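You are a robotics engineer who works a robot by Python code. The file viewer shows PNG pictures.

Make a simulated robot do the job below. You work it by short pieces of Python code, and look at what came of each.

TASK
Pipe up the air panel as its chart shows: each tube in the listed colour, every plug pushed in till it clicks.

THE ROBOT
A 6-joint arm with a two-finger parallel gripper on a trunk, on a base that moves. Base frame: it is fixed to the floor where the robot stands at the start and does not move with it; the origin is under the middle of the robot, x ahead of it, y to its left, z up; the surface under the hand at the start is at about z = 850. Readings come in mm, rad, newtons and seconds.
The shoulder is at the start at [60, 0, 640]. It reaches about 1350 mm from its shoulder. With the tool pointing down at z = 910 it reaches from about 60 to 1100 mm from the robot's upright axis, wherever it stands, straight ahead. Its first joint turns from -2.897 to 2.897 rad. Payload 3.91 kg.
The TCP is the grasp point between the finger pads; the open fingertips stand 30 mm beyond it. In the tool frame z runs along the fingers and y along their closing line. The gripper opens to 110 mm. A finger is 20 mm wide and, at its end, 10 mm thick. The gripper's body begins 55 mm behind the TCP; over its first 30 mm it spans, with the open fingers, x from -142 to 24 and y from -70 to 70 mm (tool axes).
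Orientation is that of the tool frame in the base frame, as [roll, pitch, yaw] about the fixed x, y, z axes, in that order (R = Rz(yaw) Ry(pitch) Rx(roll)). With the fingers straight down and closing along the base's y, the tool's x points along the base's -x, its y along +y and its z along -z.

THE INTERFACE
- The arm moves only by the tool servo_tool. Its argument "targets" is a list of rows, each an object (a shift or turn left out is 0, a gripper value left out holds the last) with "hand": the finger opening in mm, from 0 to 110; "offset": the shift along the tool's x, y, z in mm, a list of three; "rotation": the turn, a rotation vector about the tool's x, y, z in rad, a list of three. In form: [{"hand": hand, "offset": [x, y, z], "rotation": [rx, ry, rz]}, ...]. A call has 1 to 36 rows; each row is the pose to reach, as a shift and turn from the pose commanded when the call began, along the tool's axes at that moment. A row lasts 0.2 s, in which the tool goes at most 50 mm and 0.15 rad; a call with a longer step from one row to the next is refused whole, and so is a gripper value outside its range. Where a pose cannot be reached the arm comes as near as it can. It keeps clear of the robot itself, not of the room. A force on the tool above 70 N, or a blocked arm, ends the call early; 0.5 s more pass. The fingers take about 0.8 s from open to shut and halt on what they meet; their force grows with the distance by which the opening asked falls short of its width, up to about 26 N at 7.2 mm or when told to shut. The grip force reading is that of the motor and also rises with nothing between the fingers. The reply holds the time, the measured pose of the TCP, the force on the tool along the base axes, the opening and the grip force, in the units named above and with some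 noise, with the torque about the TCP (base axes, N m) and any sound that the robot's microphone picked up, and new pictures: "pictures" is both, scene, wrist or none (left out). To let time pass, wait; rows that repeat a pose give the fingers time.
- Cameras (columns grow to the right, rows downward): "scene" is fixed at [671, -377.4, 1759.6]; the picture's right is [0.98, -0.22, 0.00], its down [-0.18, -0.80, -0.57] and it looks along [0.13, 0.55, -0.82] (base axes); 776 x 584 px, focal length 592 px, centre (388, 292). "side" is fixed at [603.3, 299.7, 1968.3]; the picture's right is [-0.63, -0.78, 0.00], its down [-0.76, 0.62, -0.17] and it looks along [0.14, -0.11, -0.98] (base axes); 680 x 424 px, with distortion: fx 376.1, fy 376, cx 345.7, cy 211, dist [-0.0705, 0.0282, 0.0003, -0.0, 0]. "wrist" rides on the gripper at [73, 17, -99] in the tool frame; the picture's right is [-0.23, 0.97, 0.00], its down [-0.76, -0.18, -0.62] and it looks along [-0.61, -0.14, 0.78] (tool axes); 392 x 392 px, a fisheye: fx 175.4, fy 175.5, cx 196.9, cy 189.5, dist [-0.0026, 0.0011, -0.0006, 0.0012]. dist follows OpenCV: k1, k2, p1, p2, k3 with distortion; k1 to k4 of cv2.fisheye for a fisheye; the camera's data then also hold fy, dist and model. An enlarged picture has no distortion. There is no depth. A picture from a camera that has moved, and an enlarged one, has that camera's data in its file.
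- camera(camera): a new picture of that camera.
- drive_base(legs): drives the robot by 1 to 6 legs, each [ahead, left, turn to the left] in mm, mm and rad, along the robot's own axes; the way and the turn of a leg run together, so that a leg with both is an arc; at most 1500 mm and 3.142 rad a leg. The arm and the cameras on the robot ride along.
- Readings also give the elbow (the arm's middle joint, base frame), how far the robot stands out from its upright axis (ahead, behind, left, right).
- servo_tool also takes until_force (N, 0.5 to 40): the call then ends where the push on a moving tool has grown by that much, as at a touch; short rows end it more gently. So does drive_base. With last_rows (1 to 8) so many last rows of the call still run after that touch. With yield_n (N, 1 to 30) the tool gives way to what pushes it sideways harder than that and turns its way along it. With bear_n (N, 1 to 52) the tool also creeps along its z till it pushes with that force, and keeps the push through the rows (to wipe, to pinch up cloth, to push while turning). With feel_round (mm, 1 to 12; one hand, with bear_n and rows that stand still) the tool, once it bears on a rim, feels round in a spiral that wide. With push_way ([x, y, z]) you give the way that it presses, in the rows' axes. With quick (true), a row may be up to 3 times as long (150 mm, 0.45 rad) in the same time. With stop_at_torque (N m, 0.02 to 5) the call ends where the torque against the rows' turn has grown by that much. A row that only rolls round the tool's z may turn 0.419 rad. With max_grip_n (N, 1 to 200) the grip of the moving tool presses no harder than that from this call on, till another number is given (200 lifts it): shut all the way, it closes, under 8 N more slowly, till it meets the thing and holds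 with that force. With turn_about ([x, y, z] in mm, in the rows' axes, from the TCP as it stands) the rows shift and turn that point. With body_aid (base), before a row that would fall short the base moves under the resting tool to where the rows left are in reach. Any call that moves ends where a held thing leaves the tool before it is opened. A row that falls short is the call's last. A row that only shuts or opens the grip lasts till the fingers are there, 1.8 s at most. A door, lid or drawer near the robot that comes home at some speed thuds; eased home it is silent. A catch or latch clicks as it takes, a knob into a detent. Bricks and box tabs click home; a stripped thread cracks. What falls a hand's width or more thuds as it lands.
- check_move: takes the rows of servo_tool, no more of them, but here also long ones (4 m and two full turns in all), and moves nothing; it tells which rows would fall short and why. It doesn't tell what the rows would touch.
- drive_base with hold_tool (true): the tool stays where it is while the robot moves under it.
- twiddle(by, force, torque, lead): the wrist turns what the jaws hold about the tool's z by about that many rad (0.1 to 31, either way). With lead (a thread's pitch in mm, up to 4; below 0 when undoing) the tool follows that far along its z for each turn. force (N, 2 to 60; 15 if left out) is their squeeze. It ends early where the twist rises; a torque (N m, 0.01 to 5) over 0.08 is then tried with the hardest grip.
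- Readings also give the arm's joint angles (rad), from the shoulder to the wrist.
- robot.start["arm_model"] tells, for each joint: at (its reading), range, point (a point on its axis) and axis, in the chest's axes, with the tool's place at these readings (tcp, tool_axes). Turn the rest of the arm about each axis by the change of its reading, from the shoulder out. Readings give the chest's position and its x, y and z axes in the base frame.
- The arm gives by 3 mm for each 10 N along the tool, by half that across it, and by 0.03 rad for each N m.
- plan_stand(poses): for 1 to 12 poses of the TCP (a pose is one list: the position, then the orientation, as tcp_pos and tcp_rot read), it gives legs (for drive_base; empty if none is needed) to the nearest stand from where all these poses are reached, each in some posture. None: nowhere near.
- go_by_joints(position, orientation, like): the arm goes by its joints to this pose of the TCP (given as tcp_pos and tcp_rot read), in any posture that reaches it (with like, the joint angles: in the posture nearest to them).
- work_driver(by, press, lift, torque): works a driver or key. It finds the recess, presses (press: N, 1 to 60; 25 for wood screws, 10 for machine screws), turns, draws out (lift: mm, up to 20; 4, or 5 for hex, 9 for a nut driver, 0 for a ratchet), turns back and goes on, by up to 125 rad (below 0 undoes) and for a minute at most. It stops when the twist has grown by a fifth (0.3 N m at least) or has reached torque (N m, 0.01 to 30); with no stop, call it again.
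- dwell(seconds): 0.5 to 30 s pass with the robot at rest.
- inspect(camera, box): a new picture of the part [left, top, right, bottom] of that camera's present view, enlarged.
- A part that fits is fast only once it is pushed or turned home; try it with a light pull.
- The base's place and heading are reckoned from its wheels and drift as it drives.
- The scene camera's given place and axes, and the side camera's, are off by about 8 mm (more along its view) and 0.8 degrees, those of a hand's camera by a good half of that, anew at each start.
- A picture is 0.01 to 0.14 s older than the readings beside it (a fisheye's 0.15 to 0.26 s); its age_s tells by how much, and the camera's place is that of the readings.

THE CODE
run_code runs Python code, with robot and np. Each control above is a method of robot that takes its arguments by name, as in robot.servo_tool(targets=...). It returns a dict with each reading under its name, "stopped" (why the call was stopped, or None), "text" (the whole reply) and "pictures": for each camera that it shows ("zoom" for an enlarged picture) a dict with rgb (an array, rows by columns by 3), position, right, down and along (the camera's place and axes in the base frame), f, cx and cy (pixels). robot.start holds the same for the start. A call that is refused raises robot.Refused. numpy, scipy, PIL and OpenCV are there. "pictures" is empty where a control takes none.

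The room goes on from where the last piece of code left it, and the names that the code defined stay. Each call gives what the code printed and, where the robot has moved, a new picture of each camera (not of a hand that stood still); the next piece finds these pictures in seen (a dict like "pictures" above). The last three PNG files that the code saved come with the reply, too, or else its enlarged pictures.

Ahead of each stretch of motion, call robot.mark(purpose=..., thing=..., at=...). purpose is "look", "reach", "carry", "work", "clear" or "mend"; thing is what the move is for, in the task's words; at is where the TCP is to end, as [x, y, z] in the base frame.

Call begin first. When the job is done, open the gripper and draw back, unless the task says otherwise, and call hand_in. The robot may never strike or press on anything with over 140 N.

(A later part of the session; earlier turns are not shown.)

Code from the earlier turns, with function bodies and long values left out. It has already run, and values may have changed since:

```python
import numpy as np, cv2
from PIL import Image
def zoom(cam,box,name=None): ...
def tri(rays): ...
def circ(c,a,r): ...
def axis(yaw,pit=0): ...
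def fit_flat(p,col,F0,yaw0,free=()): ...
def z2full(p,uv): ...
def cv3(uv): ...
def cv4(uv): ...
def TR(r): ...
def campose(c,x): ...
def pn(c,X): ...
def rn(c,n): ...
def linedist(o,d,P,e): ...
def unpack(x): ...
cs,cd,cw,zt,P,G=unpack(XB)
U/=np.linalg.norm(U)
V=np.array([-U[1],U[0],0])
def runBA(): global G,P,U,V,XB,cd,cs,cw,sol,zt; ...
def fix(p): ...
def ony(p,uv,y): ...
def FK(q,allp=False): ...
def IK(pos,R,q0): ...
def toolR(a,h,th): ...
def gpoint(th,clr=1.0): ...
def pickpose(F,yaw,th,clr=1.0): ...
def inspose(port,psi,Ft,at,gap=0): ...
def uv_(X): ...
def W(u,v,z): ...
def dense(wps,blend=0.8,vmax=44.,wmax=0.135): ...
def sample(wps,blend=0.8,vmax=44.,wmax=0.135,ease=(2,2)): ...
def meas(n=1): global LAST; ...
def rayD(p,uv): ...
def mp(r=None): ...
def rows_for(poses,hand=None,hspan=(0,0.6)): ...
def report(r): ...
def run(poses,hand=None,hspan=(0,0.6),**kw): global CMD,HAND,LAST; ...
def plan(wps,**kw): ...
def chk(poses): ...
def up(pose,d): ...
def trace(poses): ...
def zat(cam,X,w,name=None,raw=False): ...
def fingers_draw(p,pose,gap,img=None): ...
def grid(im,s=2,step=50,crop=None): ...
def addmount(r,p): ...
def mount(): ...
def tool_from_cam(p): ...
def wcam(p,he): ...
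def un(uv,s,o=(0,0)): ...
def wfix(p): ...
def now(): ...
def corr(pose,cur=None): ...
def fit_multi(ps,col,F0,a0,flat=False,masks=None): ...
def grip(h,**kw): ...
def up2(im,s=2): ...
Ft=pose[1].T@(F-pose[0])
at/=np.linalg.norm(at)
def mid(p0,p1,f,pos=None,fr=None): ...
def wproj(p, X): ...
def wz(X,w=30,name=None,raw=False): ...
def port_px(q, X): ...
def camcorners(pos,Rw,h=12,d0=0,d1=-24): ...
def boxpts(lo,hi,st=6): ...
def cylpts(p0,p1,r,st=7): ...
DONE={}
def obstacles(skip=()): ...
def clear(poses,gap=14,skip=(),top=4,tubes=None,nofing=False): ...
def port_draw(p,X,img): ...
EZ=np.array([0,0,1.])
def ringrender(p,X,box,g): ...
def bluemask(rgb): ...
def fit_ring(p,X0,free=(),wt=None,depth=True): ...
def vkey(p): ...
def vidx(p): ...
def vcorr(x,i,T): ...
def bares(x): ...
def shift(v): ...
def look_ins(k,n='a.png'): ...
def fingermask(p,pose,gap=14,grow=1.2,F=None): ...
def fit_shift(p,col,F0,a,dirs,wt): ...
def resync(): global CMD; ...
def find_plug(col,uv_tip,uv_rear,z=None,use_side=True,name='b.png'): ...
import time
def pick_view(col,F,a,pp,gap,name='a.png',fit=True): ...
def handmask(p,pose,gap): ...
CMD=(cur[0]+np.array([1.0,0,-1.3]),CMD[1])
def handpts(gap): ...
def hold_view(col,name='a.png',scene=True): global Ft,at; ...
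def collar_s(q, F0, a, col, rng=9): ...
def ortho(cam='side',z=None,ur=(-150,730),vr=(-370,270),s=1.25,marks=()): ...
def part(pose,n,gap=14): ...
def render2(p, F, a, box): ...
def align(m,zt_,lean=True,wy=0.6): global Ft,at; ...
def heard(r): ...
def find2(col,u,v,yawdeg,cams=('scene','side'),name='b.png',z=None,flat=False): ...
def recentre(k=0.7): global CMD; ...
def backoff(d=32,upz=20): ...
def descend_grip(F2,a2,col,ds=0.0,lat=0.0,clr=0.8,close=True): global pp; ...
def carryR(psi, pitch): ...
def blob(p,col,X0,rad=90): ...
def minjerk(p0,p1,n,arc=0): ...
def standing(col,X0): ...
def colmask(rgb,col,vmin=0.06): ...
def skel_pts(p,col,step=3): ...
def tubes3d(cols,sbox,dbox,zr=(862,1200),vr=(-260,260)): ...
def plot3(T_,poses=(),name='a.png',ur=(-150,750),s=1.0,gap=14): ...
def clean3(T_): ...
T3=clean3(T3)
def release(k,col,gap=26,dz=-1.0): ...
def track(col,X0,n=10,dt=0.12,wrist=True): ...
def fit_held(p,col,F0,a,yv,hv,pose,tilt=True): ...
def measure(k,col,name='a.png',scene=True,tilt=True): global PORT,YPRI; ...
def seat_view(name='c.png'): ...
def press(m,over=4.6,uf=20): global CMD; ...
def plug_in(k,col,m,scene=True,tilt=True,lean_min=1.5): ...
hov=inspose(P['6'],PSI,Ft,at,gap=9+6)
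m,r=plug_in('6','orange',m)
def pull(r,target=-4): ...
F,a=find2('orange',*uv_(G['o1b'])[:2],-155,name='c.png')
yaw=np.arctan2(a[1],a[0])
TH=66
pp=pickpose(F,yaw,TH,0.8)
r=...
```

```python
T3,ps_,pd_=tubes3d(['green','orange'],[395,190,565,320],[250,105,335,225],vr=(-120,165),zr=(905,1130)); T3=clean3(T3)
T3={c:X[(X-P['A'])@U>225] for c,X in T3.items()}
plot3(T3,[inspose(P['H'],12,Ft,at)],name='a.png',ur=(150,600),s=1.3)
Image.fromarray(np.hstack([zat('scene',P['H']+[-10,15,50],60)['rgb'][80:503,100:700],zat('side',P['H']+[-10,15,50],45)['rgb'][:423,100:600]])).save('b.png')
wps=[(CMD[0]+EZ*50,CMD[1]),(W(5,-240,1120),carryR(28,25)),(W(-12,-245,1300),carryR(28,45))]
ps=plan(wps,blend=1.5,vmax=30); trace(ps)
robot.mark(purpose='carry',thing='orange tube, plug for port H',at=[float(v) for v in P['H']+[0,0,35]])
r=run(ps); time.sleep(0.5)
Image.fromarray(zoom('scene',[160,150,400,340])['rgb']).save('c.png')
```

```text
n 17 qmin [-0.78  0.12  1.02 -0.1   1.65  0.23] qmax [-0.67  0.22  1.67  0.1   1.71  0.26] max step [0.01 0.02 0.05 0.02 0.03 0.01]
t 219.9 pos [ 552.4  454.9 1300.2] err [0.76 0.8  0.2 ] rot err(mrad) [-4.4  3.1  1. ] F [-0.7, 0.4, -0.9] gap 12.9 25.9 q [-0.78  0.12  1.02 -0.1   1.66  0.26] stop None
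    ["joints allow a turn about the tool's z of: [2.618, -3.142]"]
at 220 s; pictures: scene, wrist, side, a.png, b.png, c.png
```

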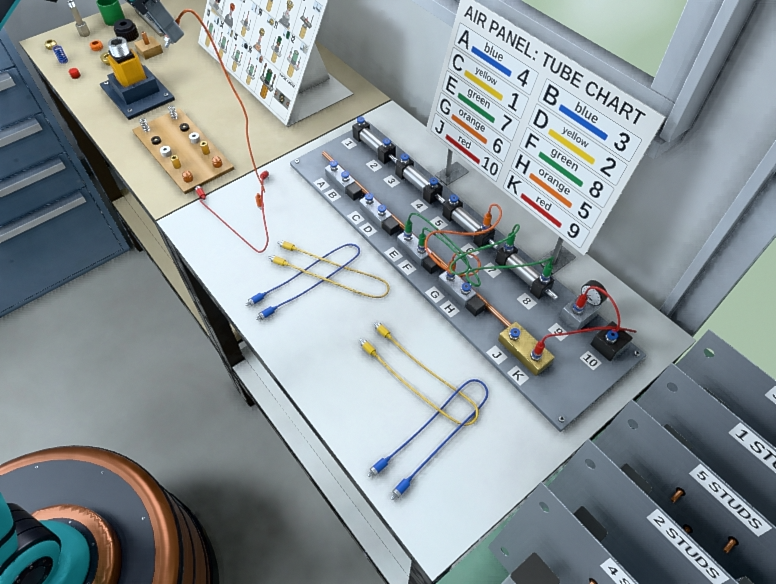

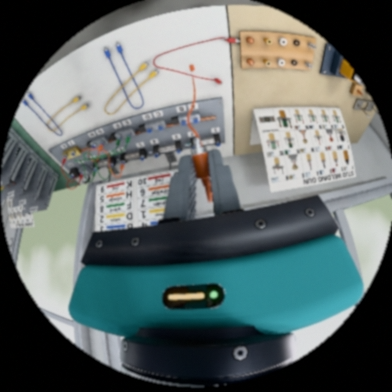

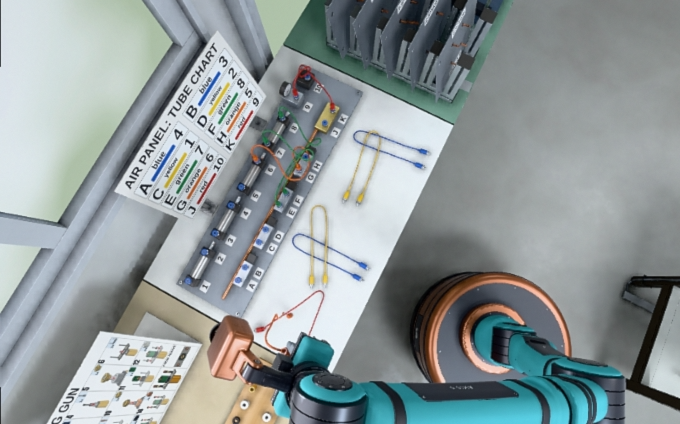

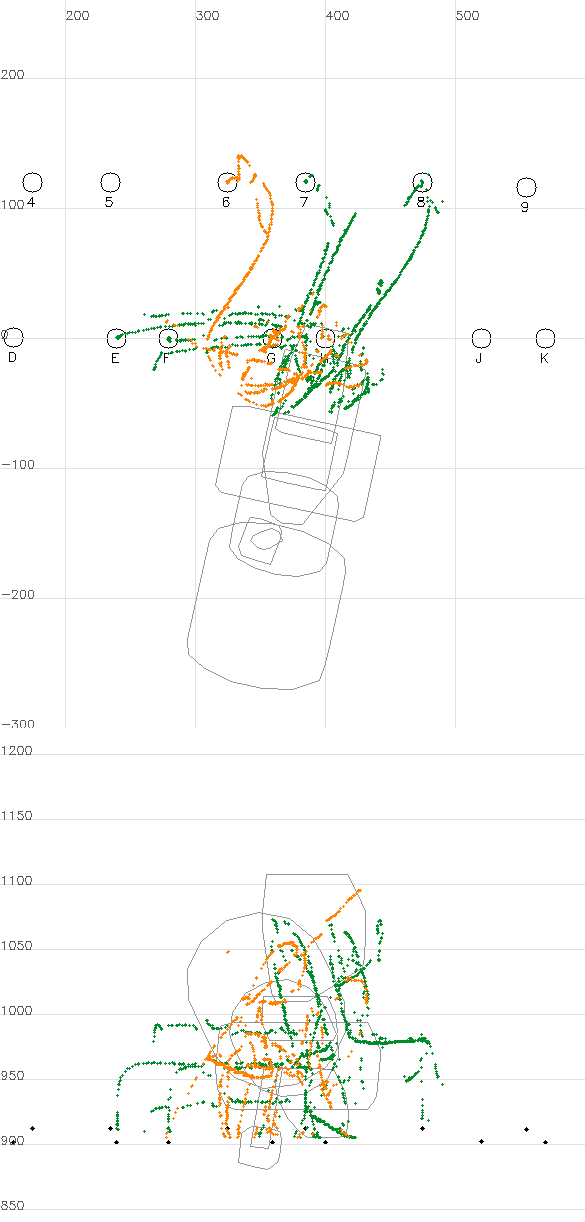

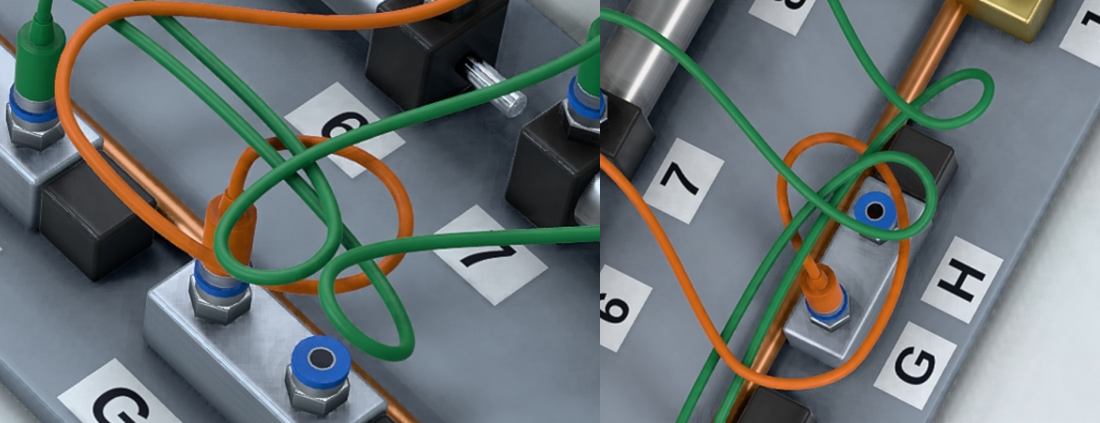

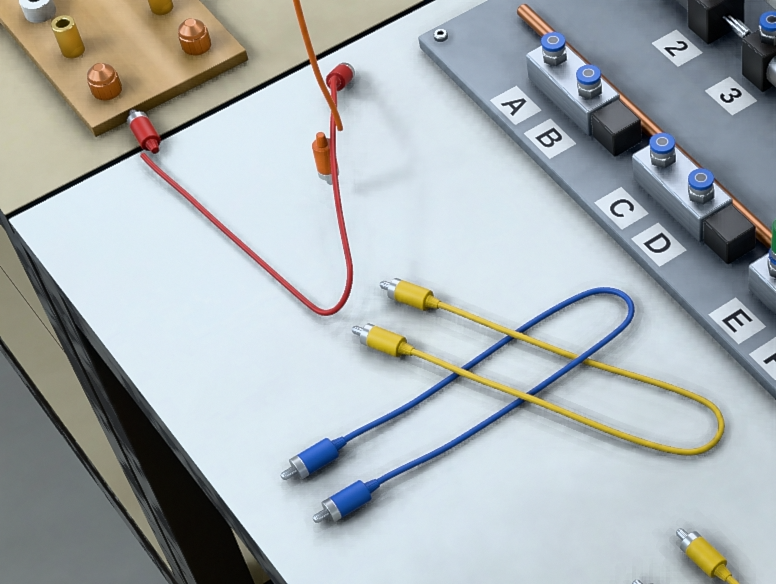

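```python
time.sleep(1.5)
Image.fromarray(zoom('scene',[165,135,325,275])['rgb']).save('a.png')
Image.fromarray(zoom('side',[235,275,355,385])['rgb']).save('b.png')
Image.fromarray(up2(zoom('wrist',[145,20,255,130])['rgb'])).save('c.png')
```

```text
at 224 s; pictures: a.png, b.png, c.png
```

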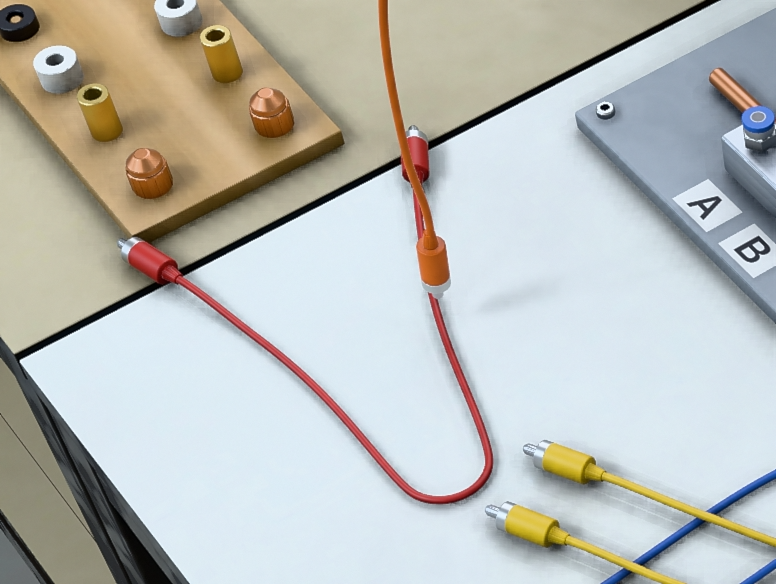

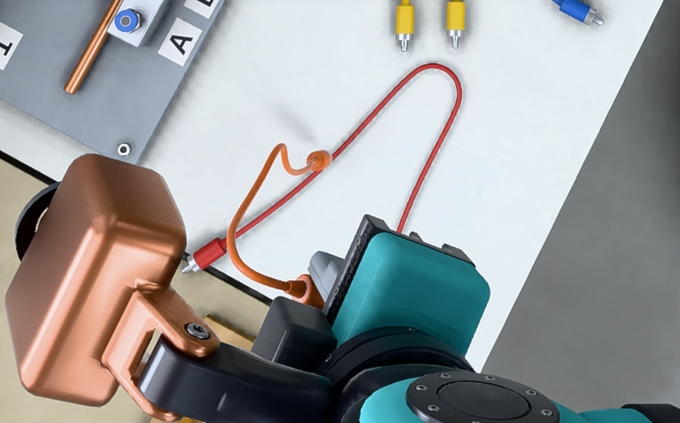

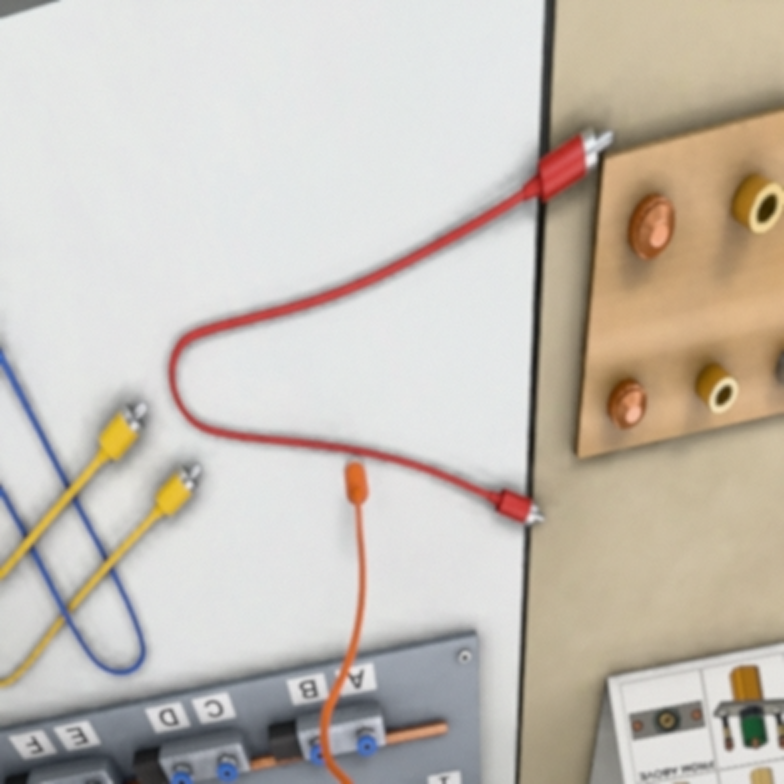

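```python
tg=(W(315,-330,1290),carryR(15,45))
ps=minjerk(CMD,tg,14,arc=10)+[up(tg,-z) for z in (10,21,32,41,48)]
r=run(ps); time.sleep(0.8)
Image.fromarray(zoom('scene',[250,260,450,420])['rgb']).save('b.png')
Image.fromarray(zoom('side',[320,160,430,270])['rgb']).save('c.png')
```

```text
t 227.8 pos [ 609.   120.1 1242.9] err [ 0.32 -0.99  0.9 ] rot err(mrad) [ 1.7 -0.7  2.4] F [-0.9, -0.6, -0.9] gap 12.9 25.8 q [-0.21 -0.12  1.4   0.02  1.5  -0.05] stop None
    ["joints allow a turn about the tool's z of: [2.967, -2.967]"]
at 228 s; pictures: scene, wrist, side, b.png, c.png
```

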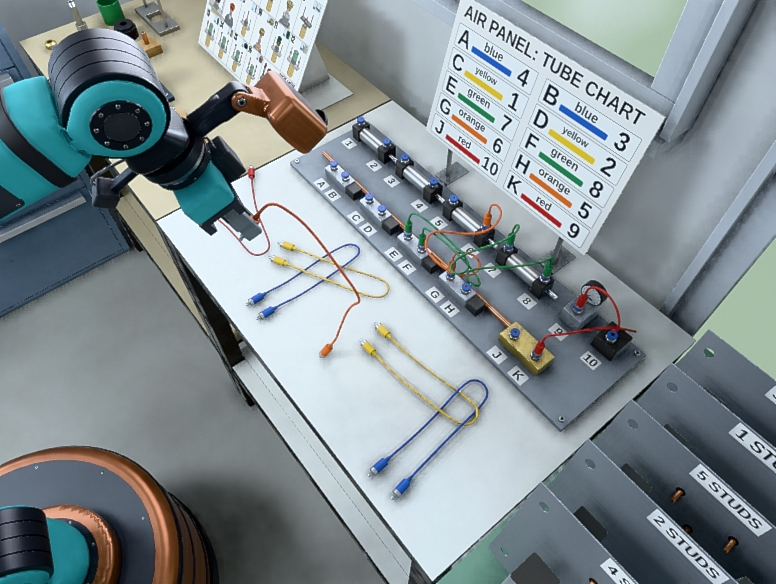

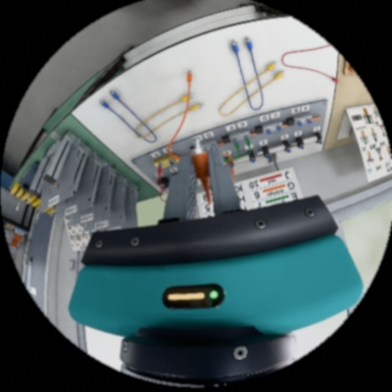

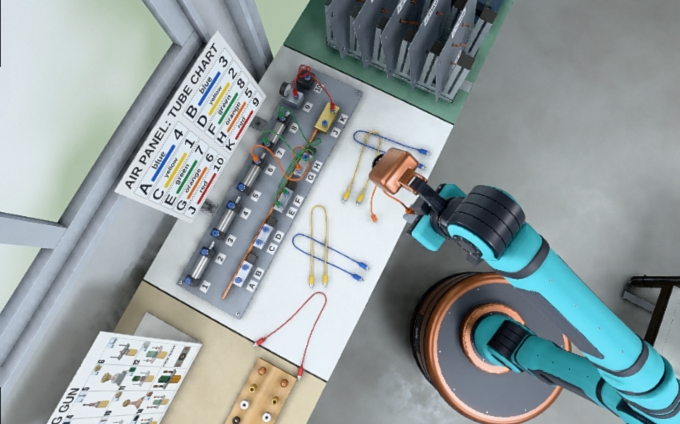

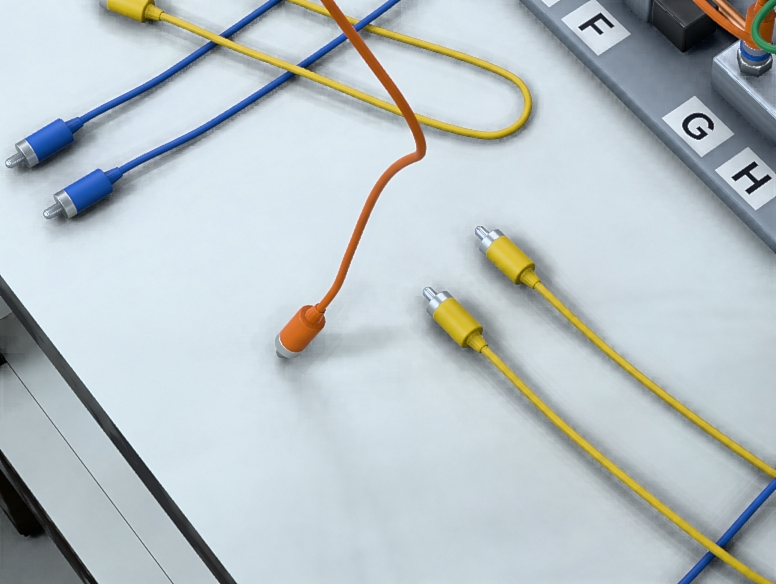

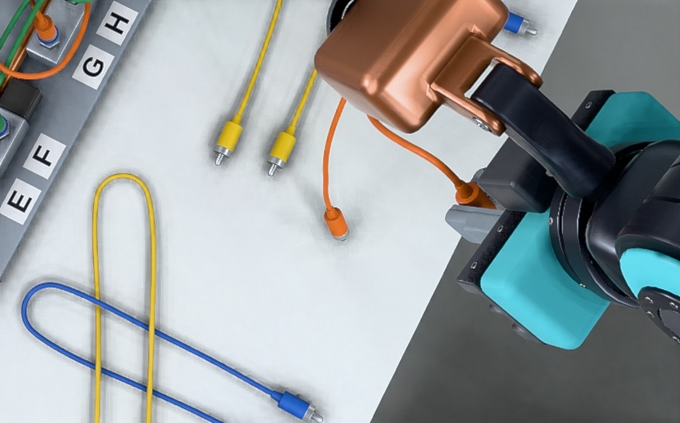

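```python
PSI=-7
hov=inspose(P['H'],PSI,Ft,at,gap=9+4.5); hv=axis(np.radians(PSI))
wps=[(W(300,-235,1205),carryR(8,55)),(W(315,-160,1085),carryR(0,72)),(hov[0]-hv*105+EZ*22,carryR(PSI,88)),(hov[0]-hv*50+EZ*1,hov[1]),hov]
ps=plan(wps,blend=1.4,vmax=34,ease=(2,4)); trace(ps); print(clear(ps,skip=('H',),top=5))
r=run(ps); time.sleep(0.3)
m=measure('H','orange',tilt=False)
Image.fromarray(zoom('scene',[300,200,530,400])['rgb']).save('b.png')
```

```text
n 18 qmin [-0.36 -0.11  1.41 -1.5   0.38 -0.03] qmax [-0.22  0.24  1.88  0.01  1.46  1.69] max step [0.03 0.05 0.06 0.28 0.12 0.29]
[('fing', 'portG', 0.4, 17), ('fing', 'blkH', 31.2, 17), ('fing', 'blkG', 31.5, 16), ('body', 'portF', 37.1, 17), ('fing', 'pipe', 37.5, 17)]
t 232.2 pos [919.4 182.9 940.6] err [-1.08  0.61  0.54] rot err(mrad) [-2.5  1.6 -0.4] F [-0.2, -0.4, 0.1] gap 12.9 26.2 q [-0.29  0.23  1.75 -1.48  0.38  1.65] stop None
    ["joints allow a turn about the tool's z of: [1.396, -4.538]"]
slip -0.3 model y,h,z [-0.4  -0.23 16.34]  wrist y,z [-0.53 14.92]
scene y,h of collar [-0.59 -0.06]  h of grip point -0.06 lean in grip 0.0 deg axis [    1.    -2. -1000.]
at 232 s; pictures: scene, wrist, side, a.png, b.png
```

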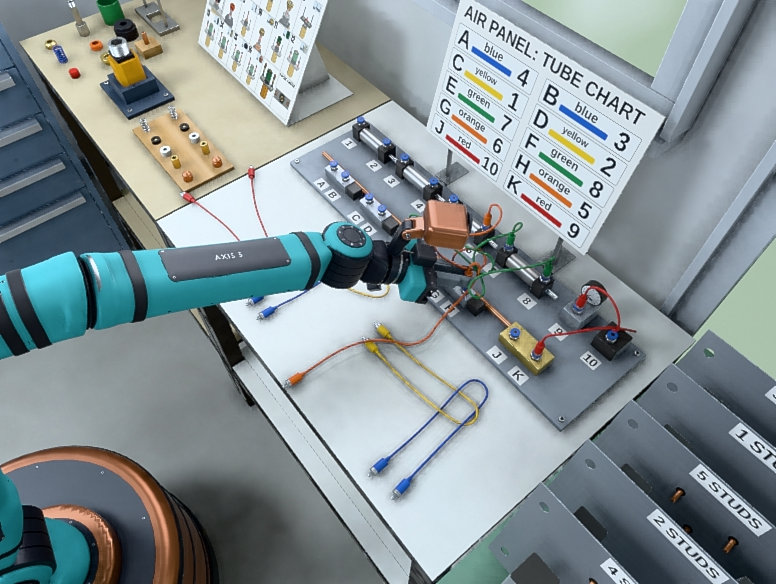

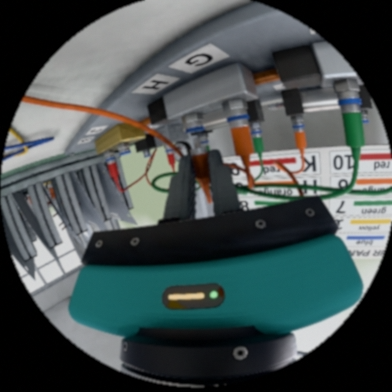

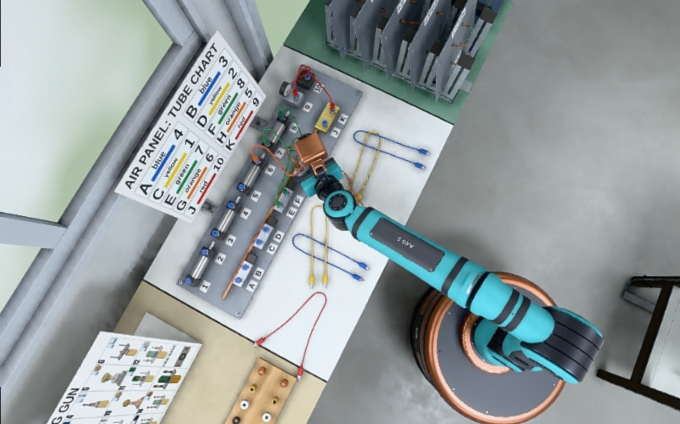

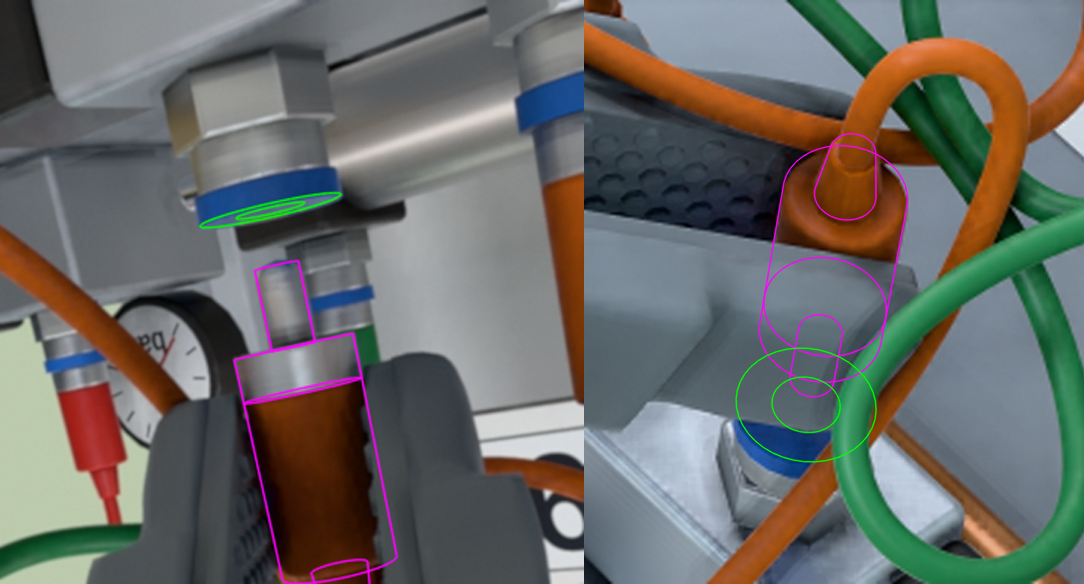

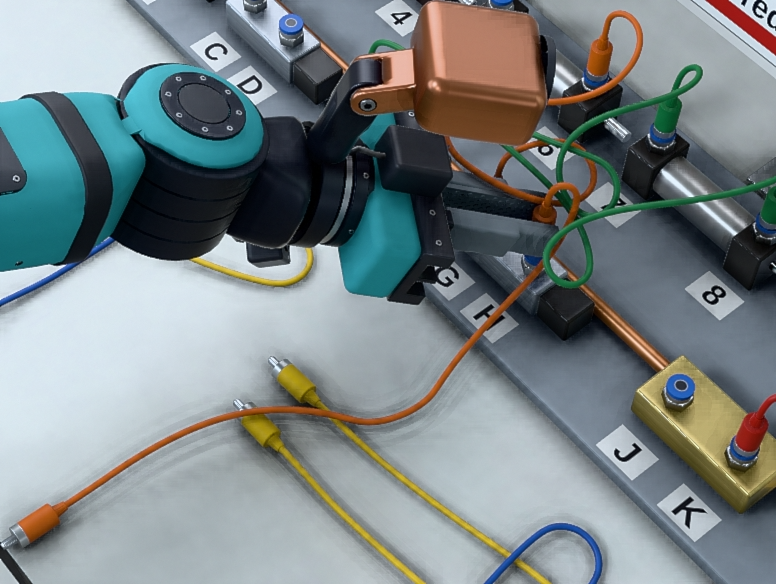

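```python
m,r=plug_in('H','orange',m,tilt=False)
F,a=find_plug('orange',(283,386),(304,374),name='a.png')
```

```text
t 232.8 pos [920.2 183.1 937.3] err [-0.42  0.18  1.16] rot err(mrad) [-2.2  0.5  0.5] F [0.0, -0.5, 0.8] gap 12.9 25.9 q [-0.3   0.23  1.76 -1.5   0.38  1.67] stop None
    ["joints allow a turn about the tool's z of: [1.222, -4.712]"]
slip 0.0 model y,h,z [ 1.13 -0.83 11.48]  wrist y,z [ 0.35 12.51]
scene y,h of collar [0.07 0.15]  h of grip point 0.15 lean in grip 0.0 deg axis [    1.    -1. -1000.]
t 235.2 pos [919.  182.2 925.2] err [-1.45 -0.59  6.17] rot err(mrad) [ -3.  -16.5   1.2] F [1.7, 0.3, 16.4] gap 12.9 26.2 q [-0.3   0.24  1.78 -1.6   0.38  1.78] stop None
    ["joints allow a turn about the tool's z of: [1.222, -4.712]", 'heard: snap']
torque [-0.03, -0.41, 0.02]
t 236.0 pos [919.5 182.2 925.6] err [-0.95 -0.59 -1.92] rot err(mrad) [-2.5  1.6  1.6] F [0.0, -0.1, -2.4] gap 12.9 26.2 q [-0.3   0.24  1.77 -1.55  0.38  1.72] stop None
    ["joints allow a turn about the tool's z of: [1.222, -4.712]"]
pull: rose 0.2 for 8.5 commanded
F [606.72  90.55 863.71] uv [ 342.03 -344.35  863.71] yaw -149.2 pitch 14.6
at 236 s; pictures: scene, wrist, side, b.png, c.png, a.png
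```

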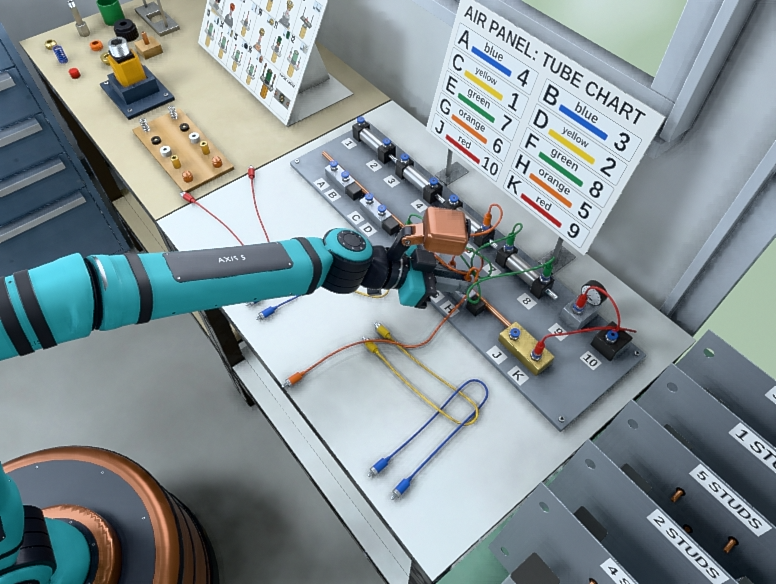

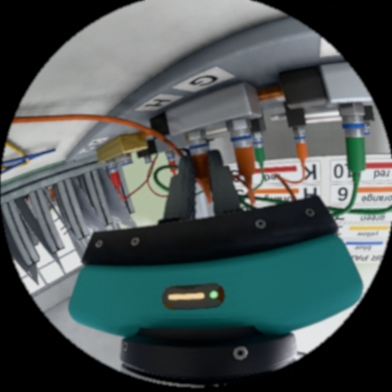

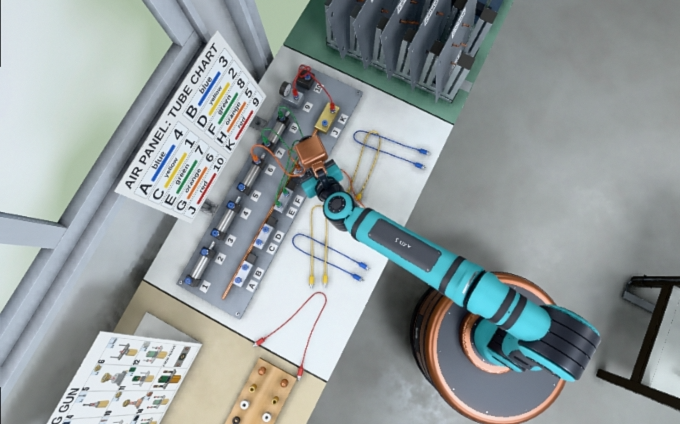

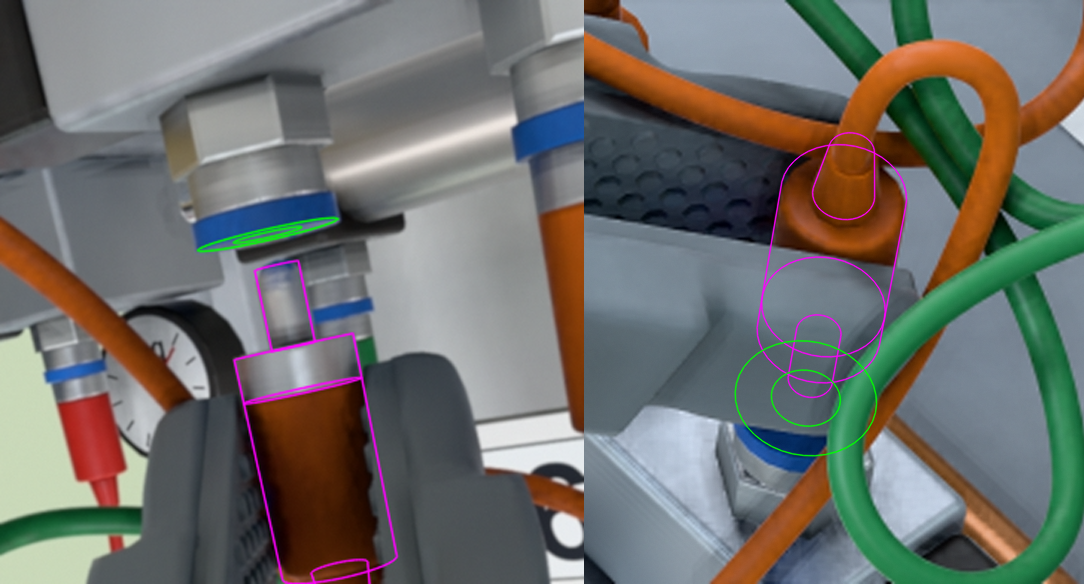

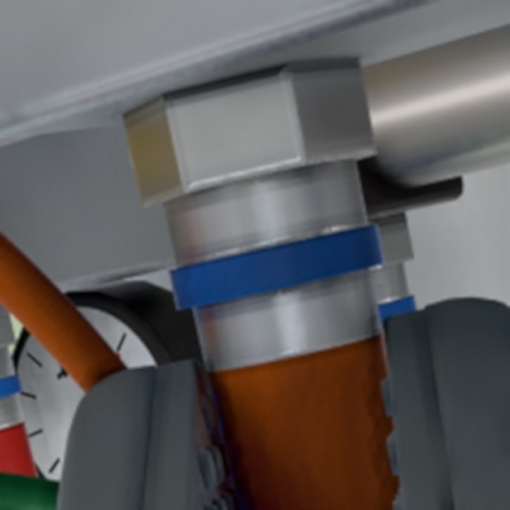

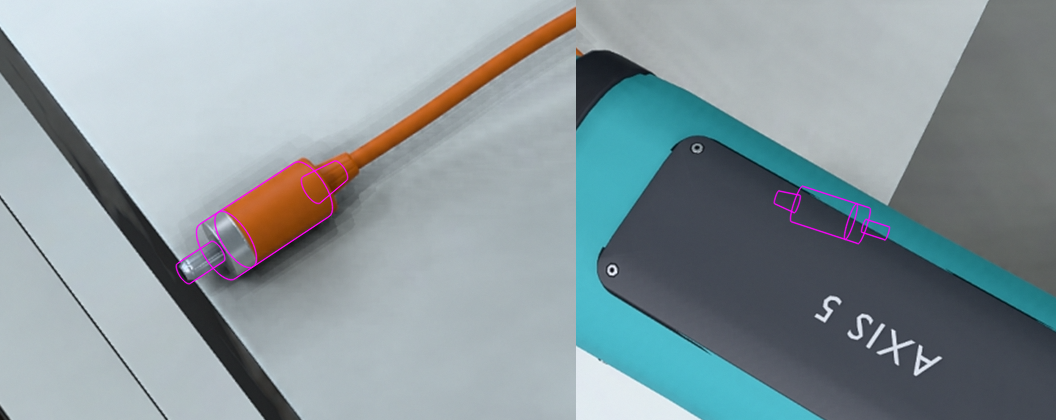

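```python
F,a=find2('orange',338,-327,-160,cams=('scene',),name='c.png')
yaw=np.arctan2(a[1],a[0]); TH=66; pp=pickpose(F,yaw,TH,0.8); DONE['H']='orange'
hv=axis(np.radians(PSI))
def retreat_path():
    w0=(CMD[0]-hv*14+EZ*1,CMD[1]); w1=(w0[0]-V*55+EZ*10,CMD[1]); w2=mid(CMD,pp,0.5,pos=W(360,-220,1000),fr=0.4)
    return plan([w0],ease=(0,0),vmax=8)+sample([w0,w1,w2,up(pp,60),up(pp,18)],blend=1.2,ease=(2,3))
ps=retreat_path(); print(clear([CMD],gap=21,skip=('H',)),clear(ps,gap=21,skip=('H',)),clear(ps[2:],gap=21)); trace(ps)
```

```text
F [606.87  94.08 857.19] uv [ 338.87 -342.76  857.19] yaw -156.6 pitch 0.0
[('fing', 'portG', -2.8, 0), ('fing', 'blkH', 18.7, 0), ('fing', 'blkG', 18.7, 0), ('fing', 'pipe', 24.8, 0)] [('fing', 'portG', -0.9, 0), ('fing', 'table', 18.8, 18), ('fing', 'blkG', 19.2, 0), ('fing', 'blkH', 19.2, 0)] [('fing', 'portH', 6.5, 0), ('fing', 'portG', 8.1, 0), ('fing', 'table', 18.8, 16), ('fing', 'blkG', 22.4, 0)]
n 19 qmin [-0.3  -0.01  1.7  -1.55  0.37 -0.19] qmax [-0.21  0.24  1.88 -0.08  1.68  1.73] max step [0.01 0.06 0.04 0.42 0.15 0.46]
at 236 s; pictures: c.png
```

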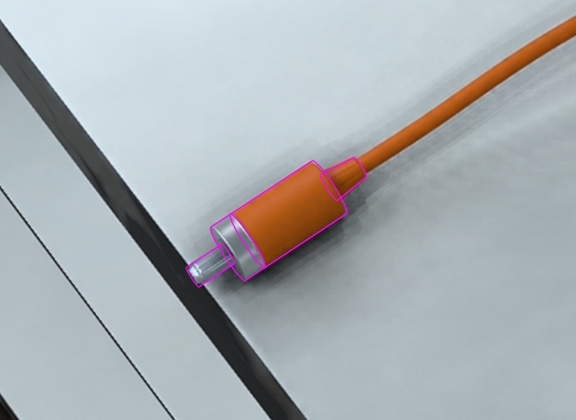

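```python
r=release('H','orange',gap=18.5,dz=-1.0)
ps=retreat_path()
robot.mark(purpose='reach',thing='orange tube, second plug',at=[float(v) for v in pp[0]])
r=run(ps,hand=28,hspan=(0.45,0.55))
F2,a2=pick_view('orange',F,axis(yaw),pp,28,name='b.png')
if np.linalg.norm(F2-F)<3.5: r=descend_grip(F2,a2,'orange',ds=0.7,clr=0.7)
Image.fromarray(zoom('scene',[385,180,565,330])['rgb']).save('c.png')
```

```text
t 236.5 pos [919.7 182.1 927.1] err [-0.75 -0.69  0.58] rot err(mrad) [-2.7  3.6  1.7] F [0.3, -0.1, 0.3] gap 18.1 0.1 q [-0.3   0.24  1.77 -1.53  0.38  1.71] stop None
    ["joints allow a turn about the tool's z of: [1.222, -4.712]"]
t 240.9 pos [629.2 103.8 900.4] err [-0.28 -0.06 -0.07] rot err(mrad) [-0.3  2.2 -1.2] F [0.6, -0.2, 0.4] gap 28.3 0.1 q [-0.21  0.13  1.76 -0.08  1.66 -0.19] stop None
    ["joints allow a turn about the tool's z of: [3.142, -2.793]"]
wrist sees plug at [-0.35 -1.4   0.  ] yaw 0.6
t 242.2 pos [630.  105.2 883.4] err [1.02 0.39 0.93] rot err(mrad) [ 0.9  3.8 -2.9] F [0.0, 0.7, 0.8] gap 28.3 0.1 q [-0.21  0.14  1.79 -0.08  1.62 -0.19] stop None
    ["joints allow a turn about the tool's z of: [3.142, -2.793]"]
t 242.9 pos [629.6 105.5 883.3] err [0.62 0.69 0.83] rot err(mrad) [-4.7  0.2 -2.9] F [0.1, -0.5, 0.6] gap 12.6 25.4 q [-0.21  0.14  1.79 -0.09  1.62 -0.19] stop None
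    ['mean force: [-0.06, 0.12, 0.38]', "joints allow a turn about the tool's z of: [3.142, -2.793]"]
s 0.7999999999999652 Ft [12.81  0.   33.77] nominal [12.15  0.   33.29] theta 66.06244018193748
at 243 s; pictures: scene, wrist, side, b.png, a.png, c.png
```

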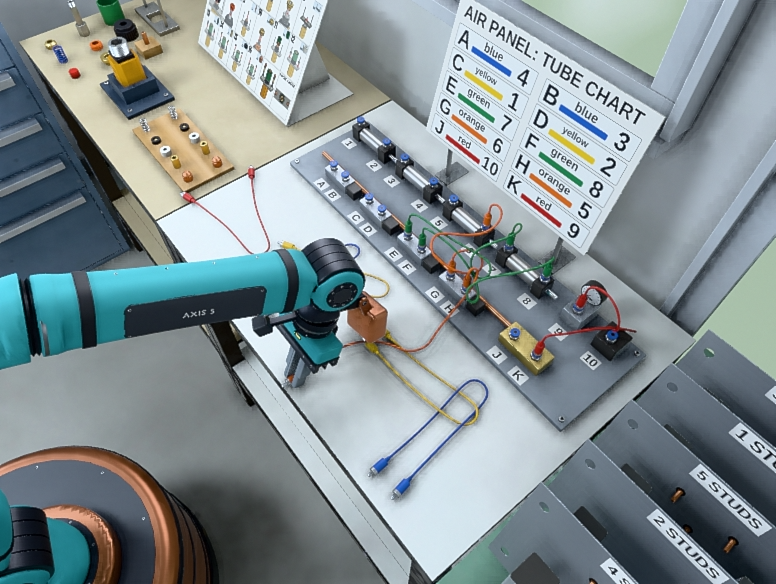

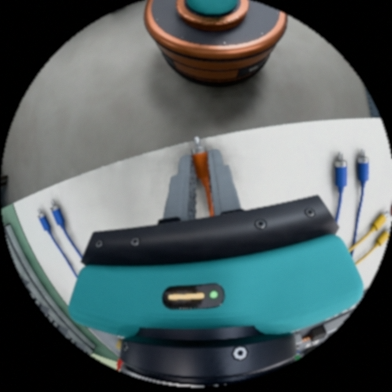

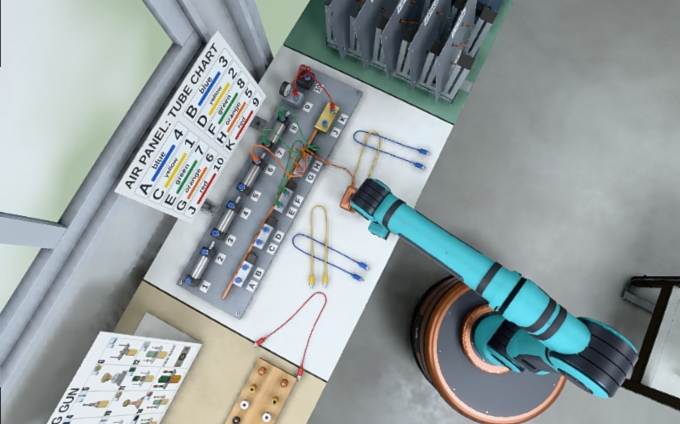

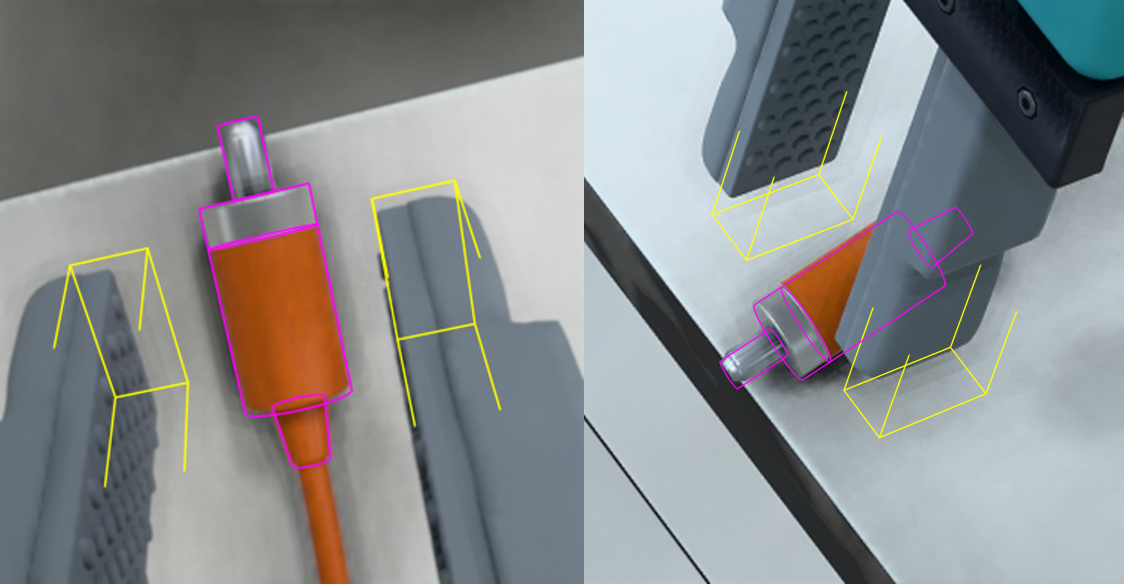

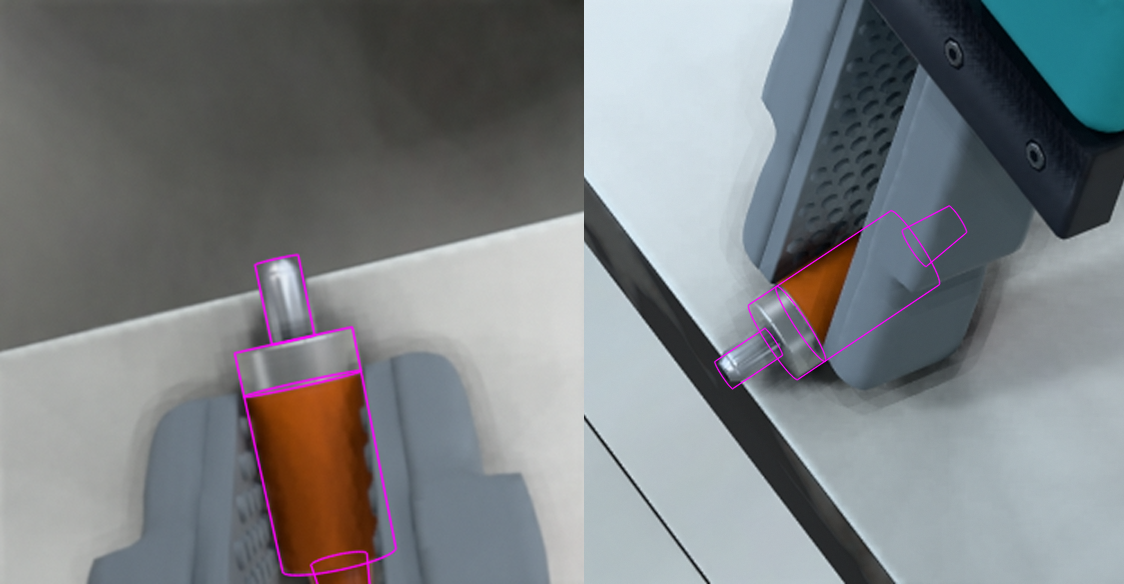

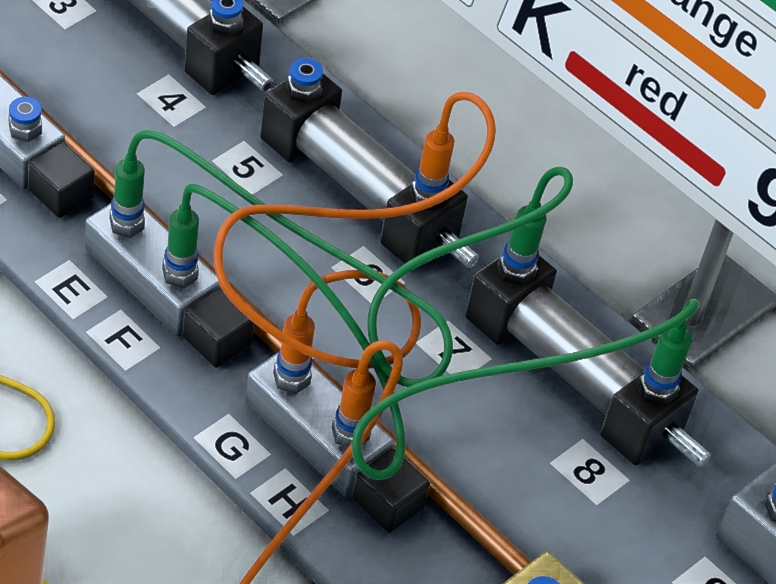

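```python
import inspect as _i
print(CMD, Ft, at, DONE)
r=robot.camera(camera='scene'); from PIL import Image
Image.fromarray(r['pictures']['scene']['rgb']).resize((1552,1168),Image.LANCZOS).save('a.png')
r=robot.camera(camera='side')
Image.fromarray(r['pictures']['side']['rgb']).resize((1360,848),Image.LANCZOS).save('b.png')
```

```text
(array([628.98, 104.81, 882.47]), array([[-0.83, -0.41, -0.37],
       [-0.37,  0.91, -0.17],
       [ 0.41, -0.  , -0.91]])) [12.81  0.   33.77] [0.91 0.   0.41] {'8': 'green', 'F': 'green', 'K': 'red', '9': 'red', 'E': 'green', '7': 'green', 'G': 'orange', '6': 'orange', 'H': 'orange'}
at 243 s; pictures: a.png, b.png
```

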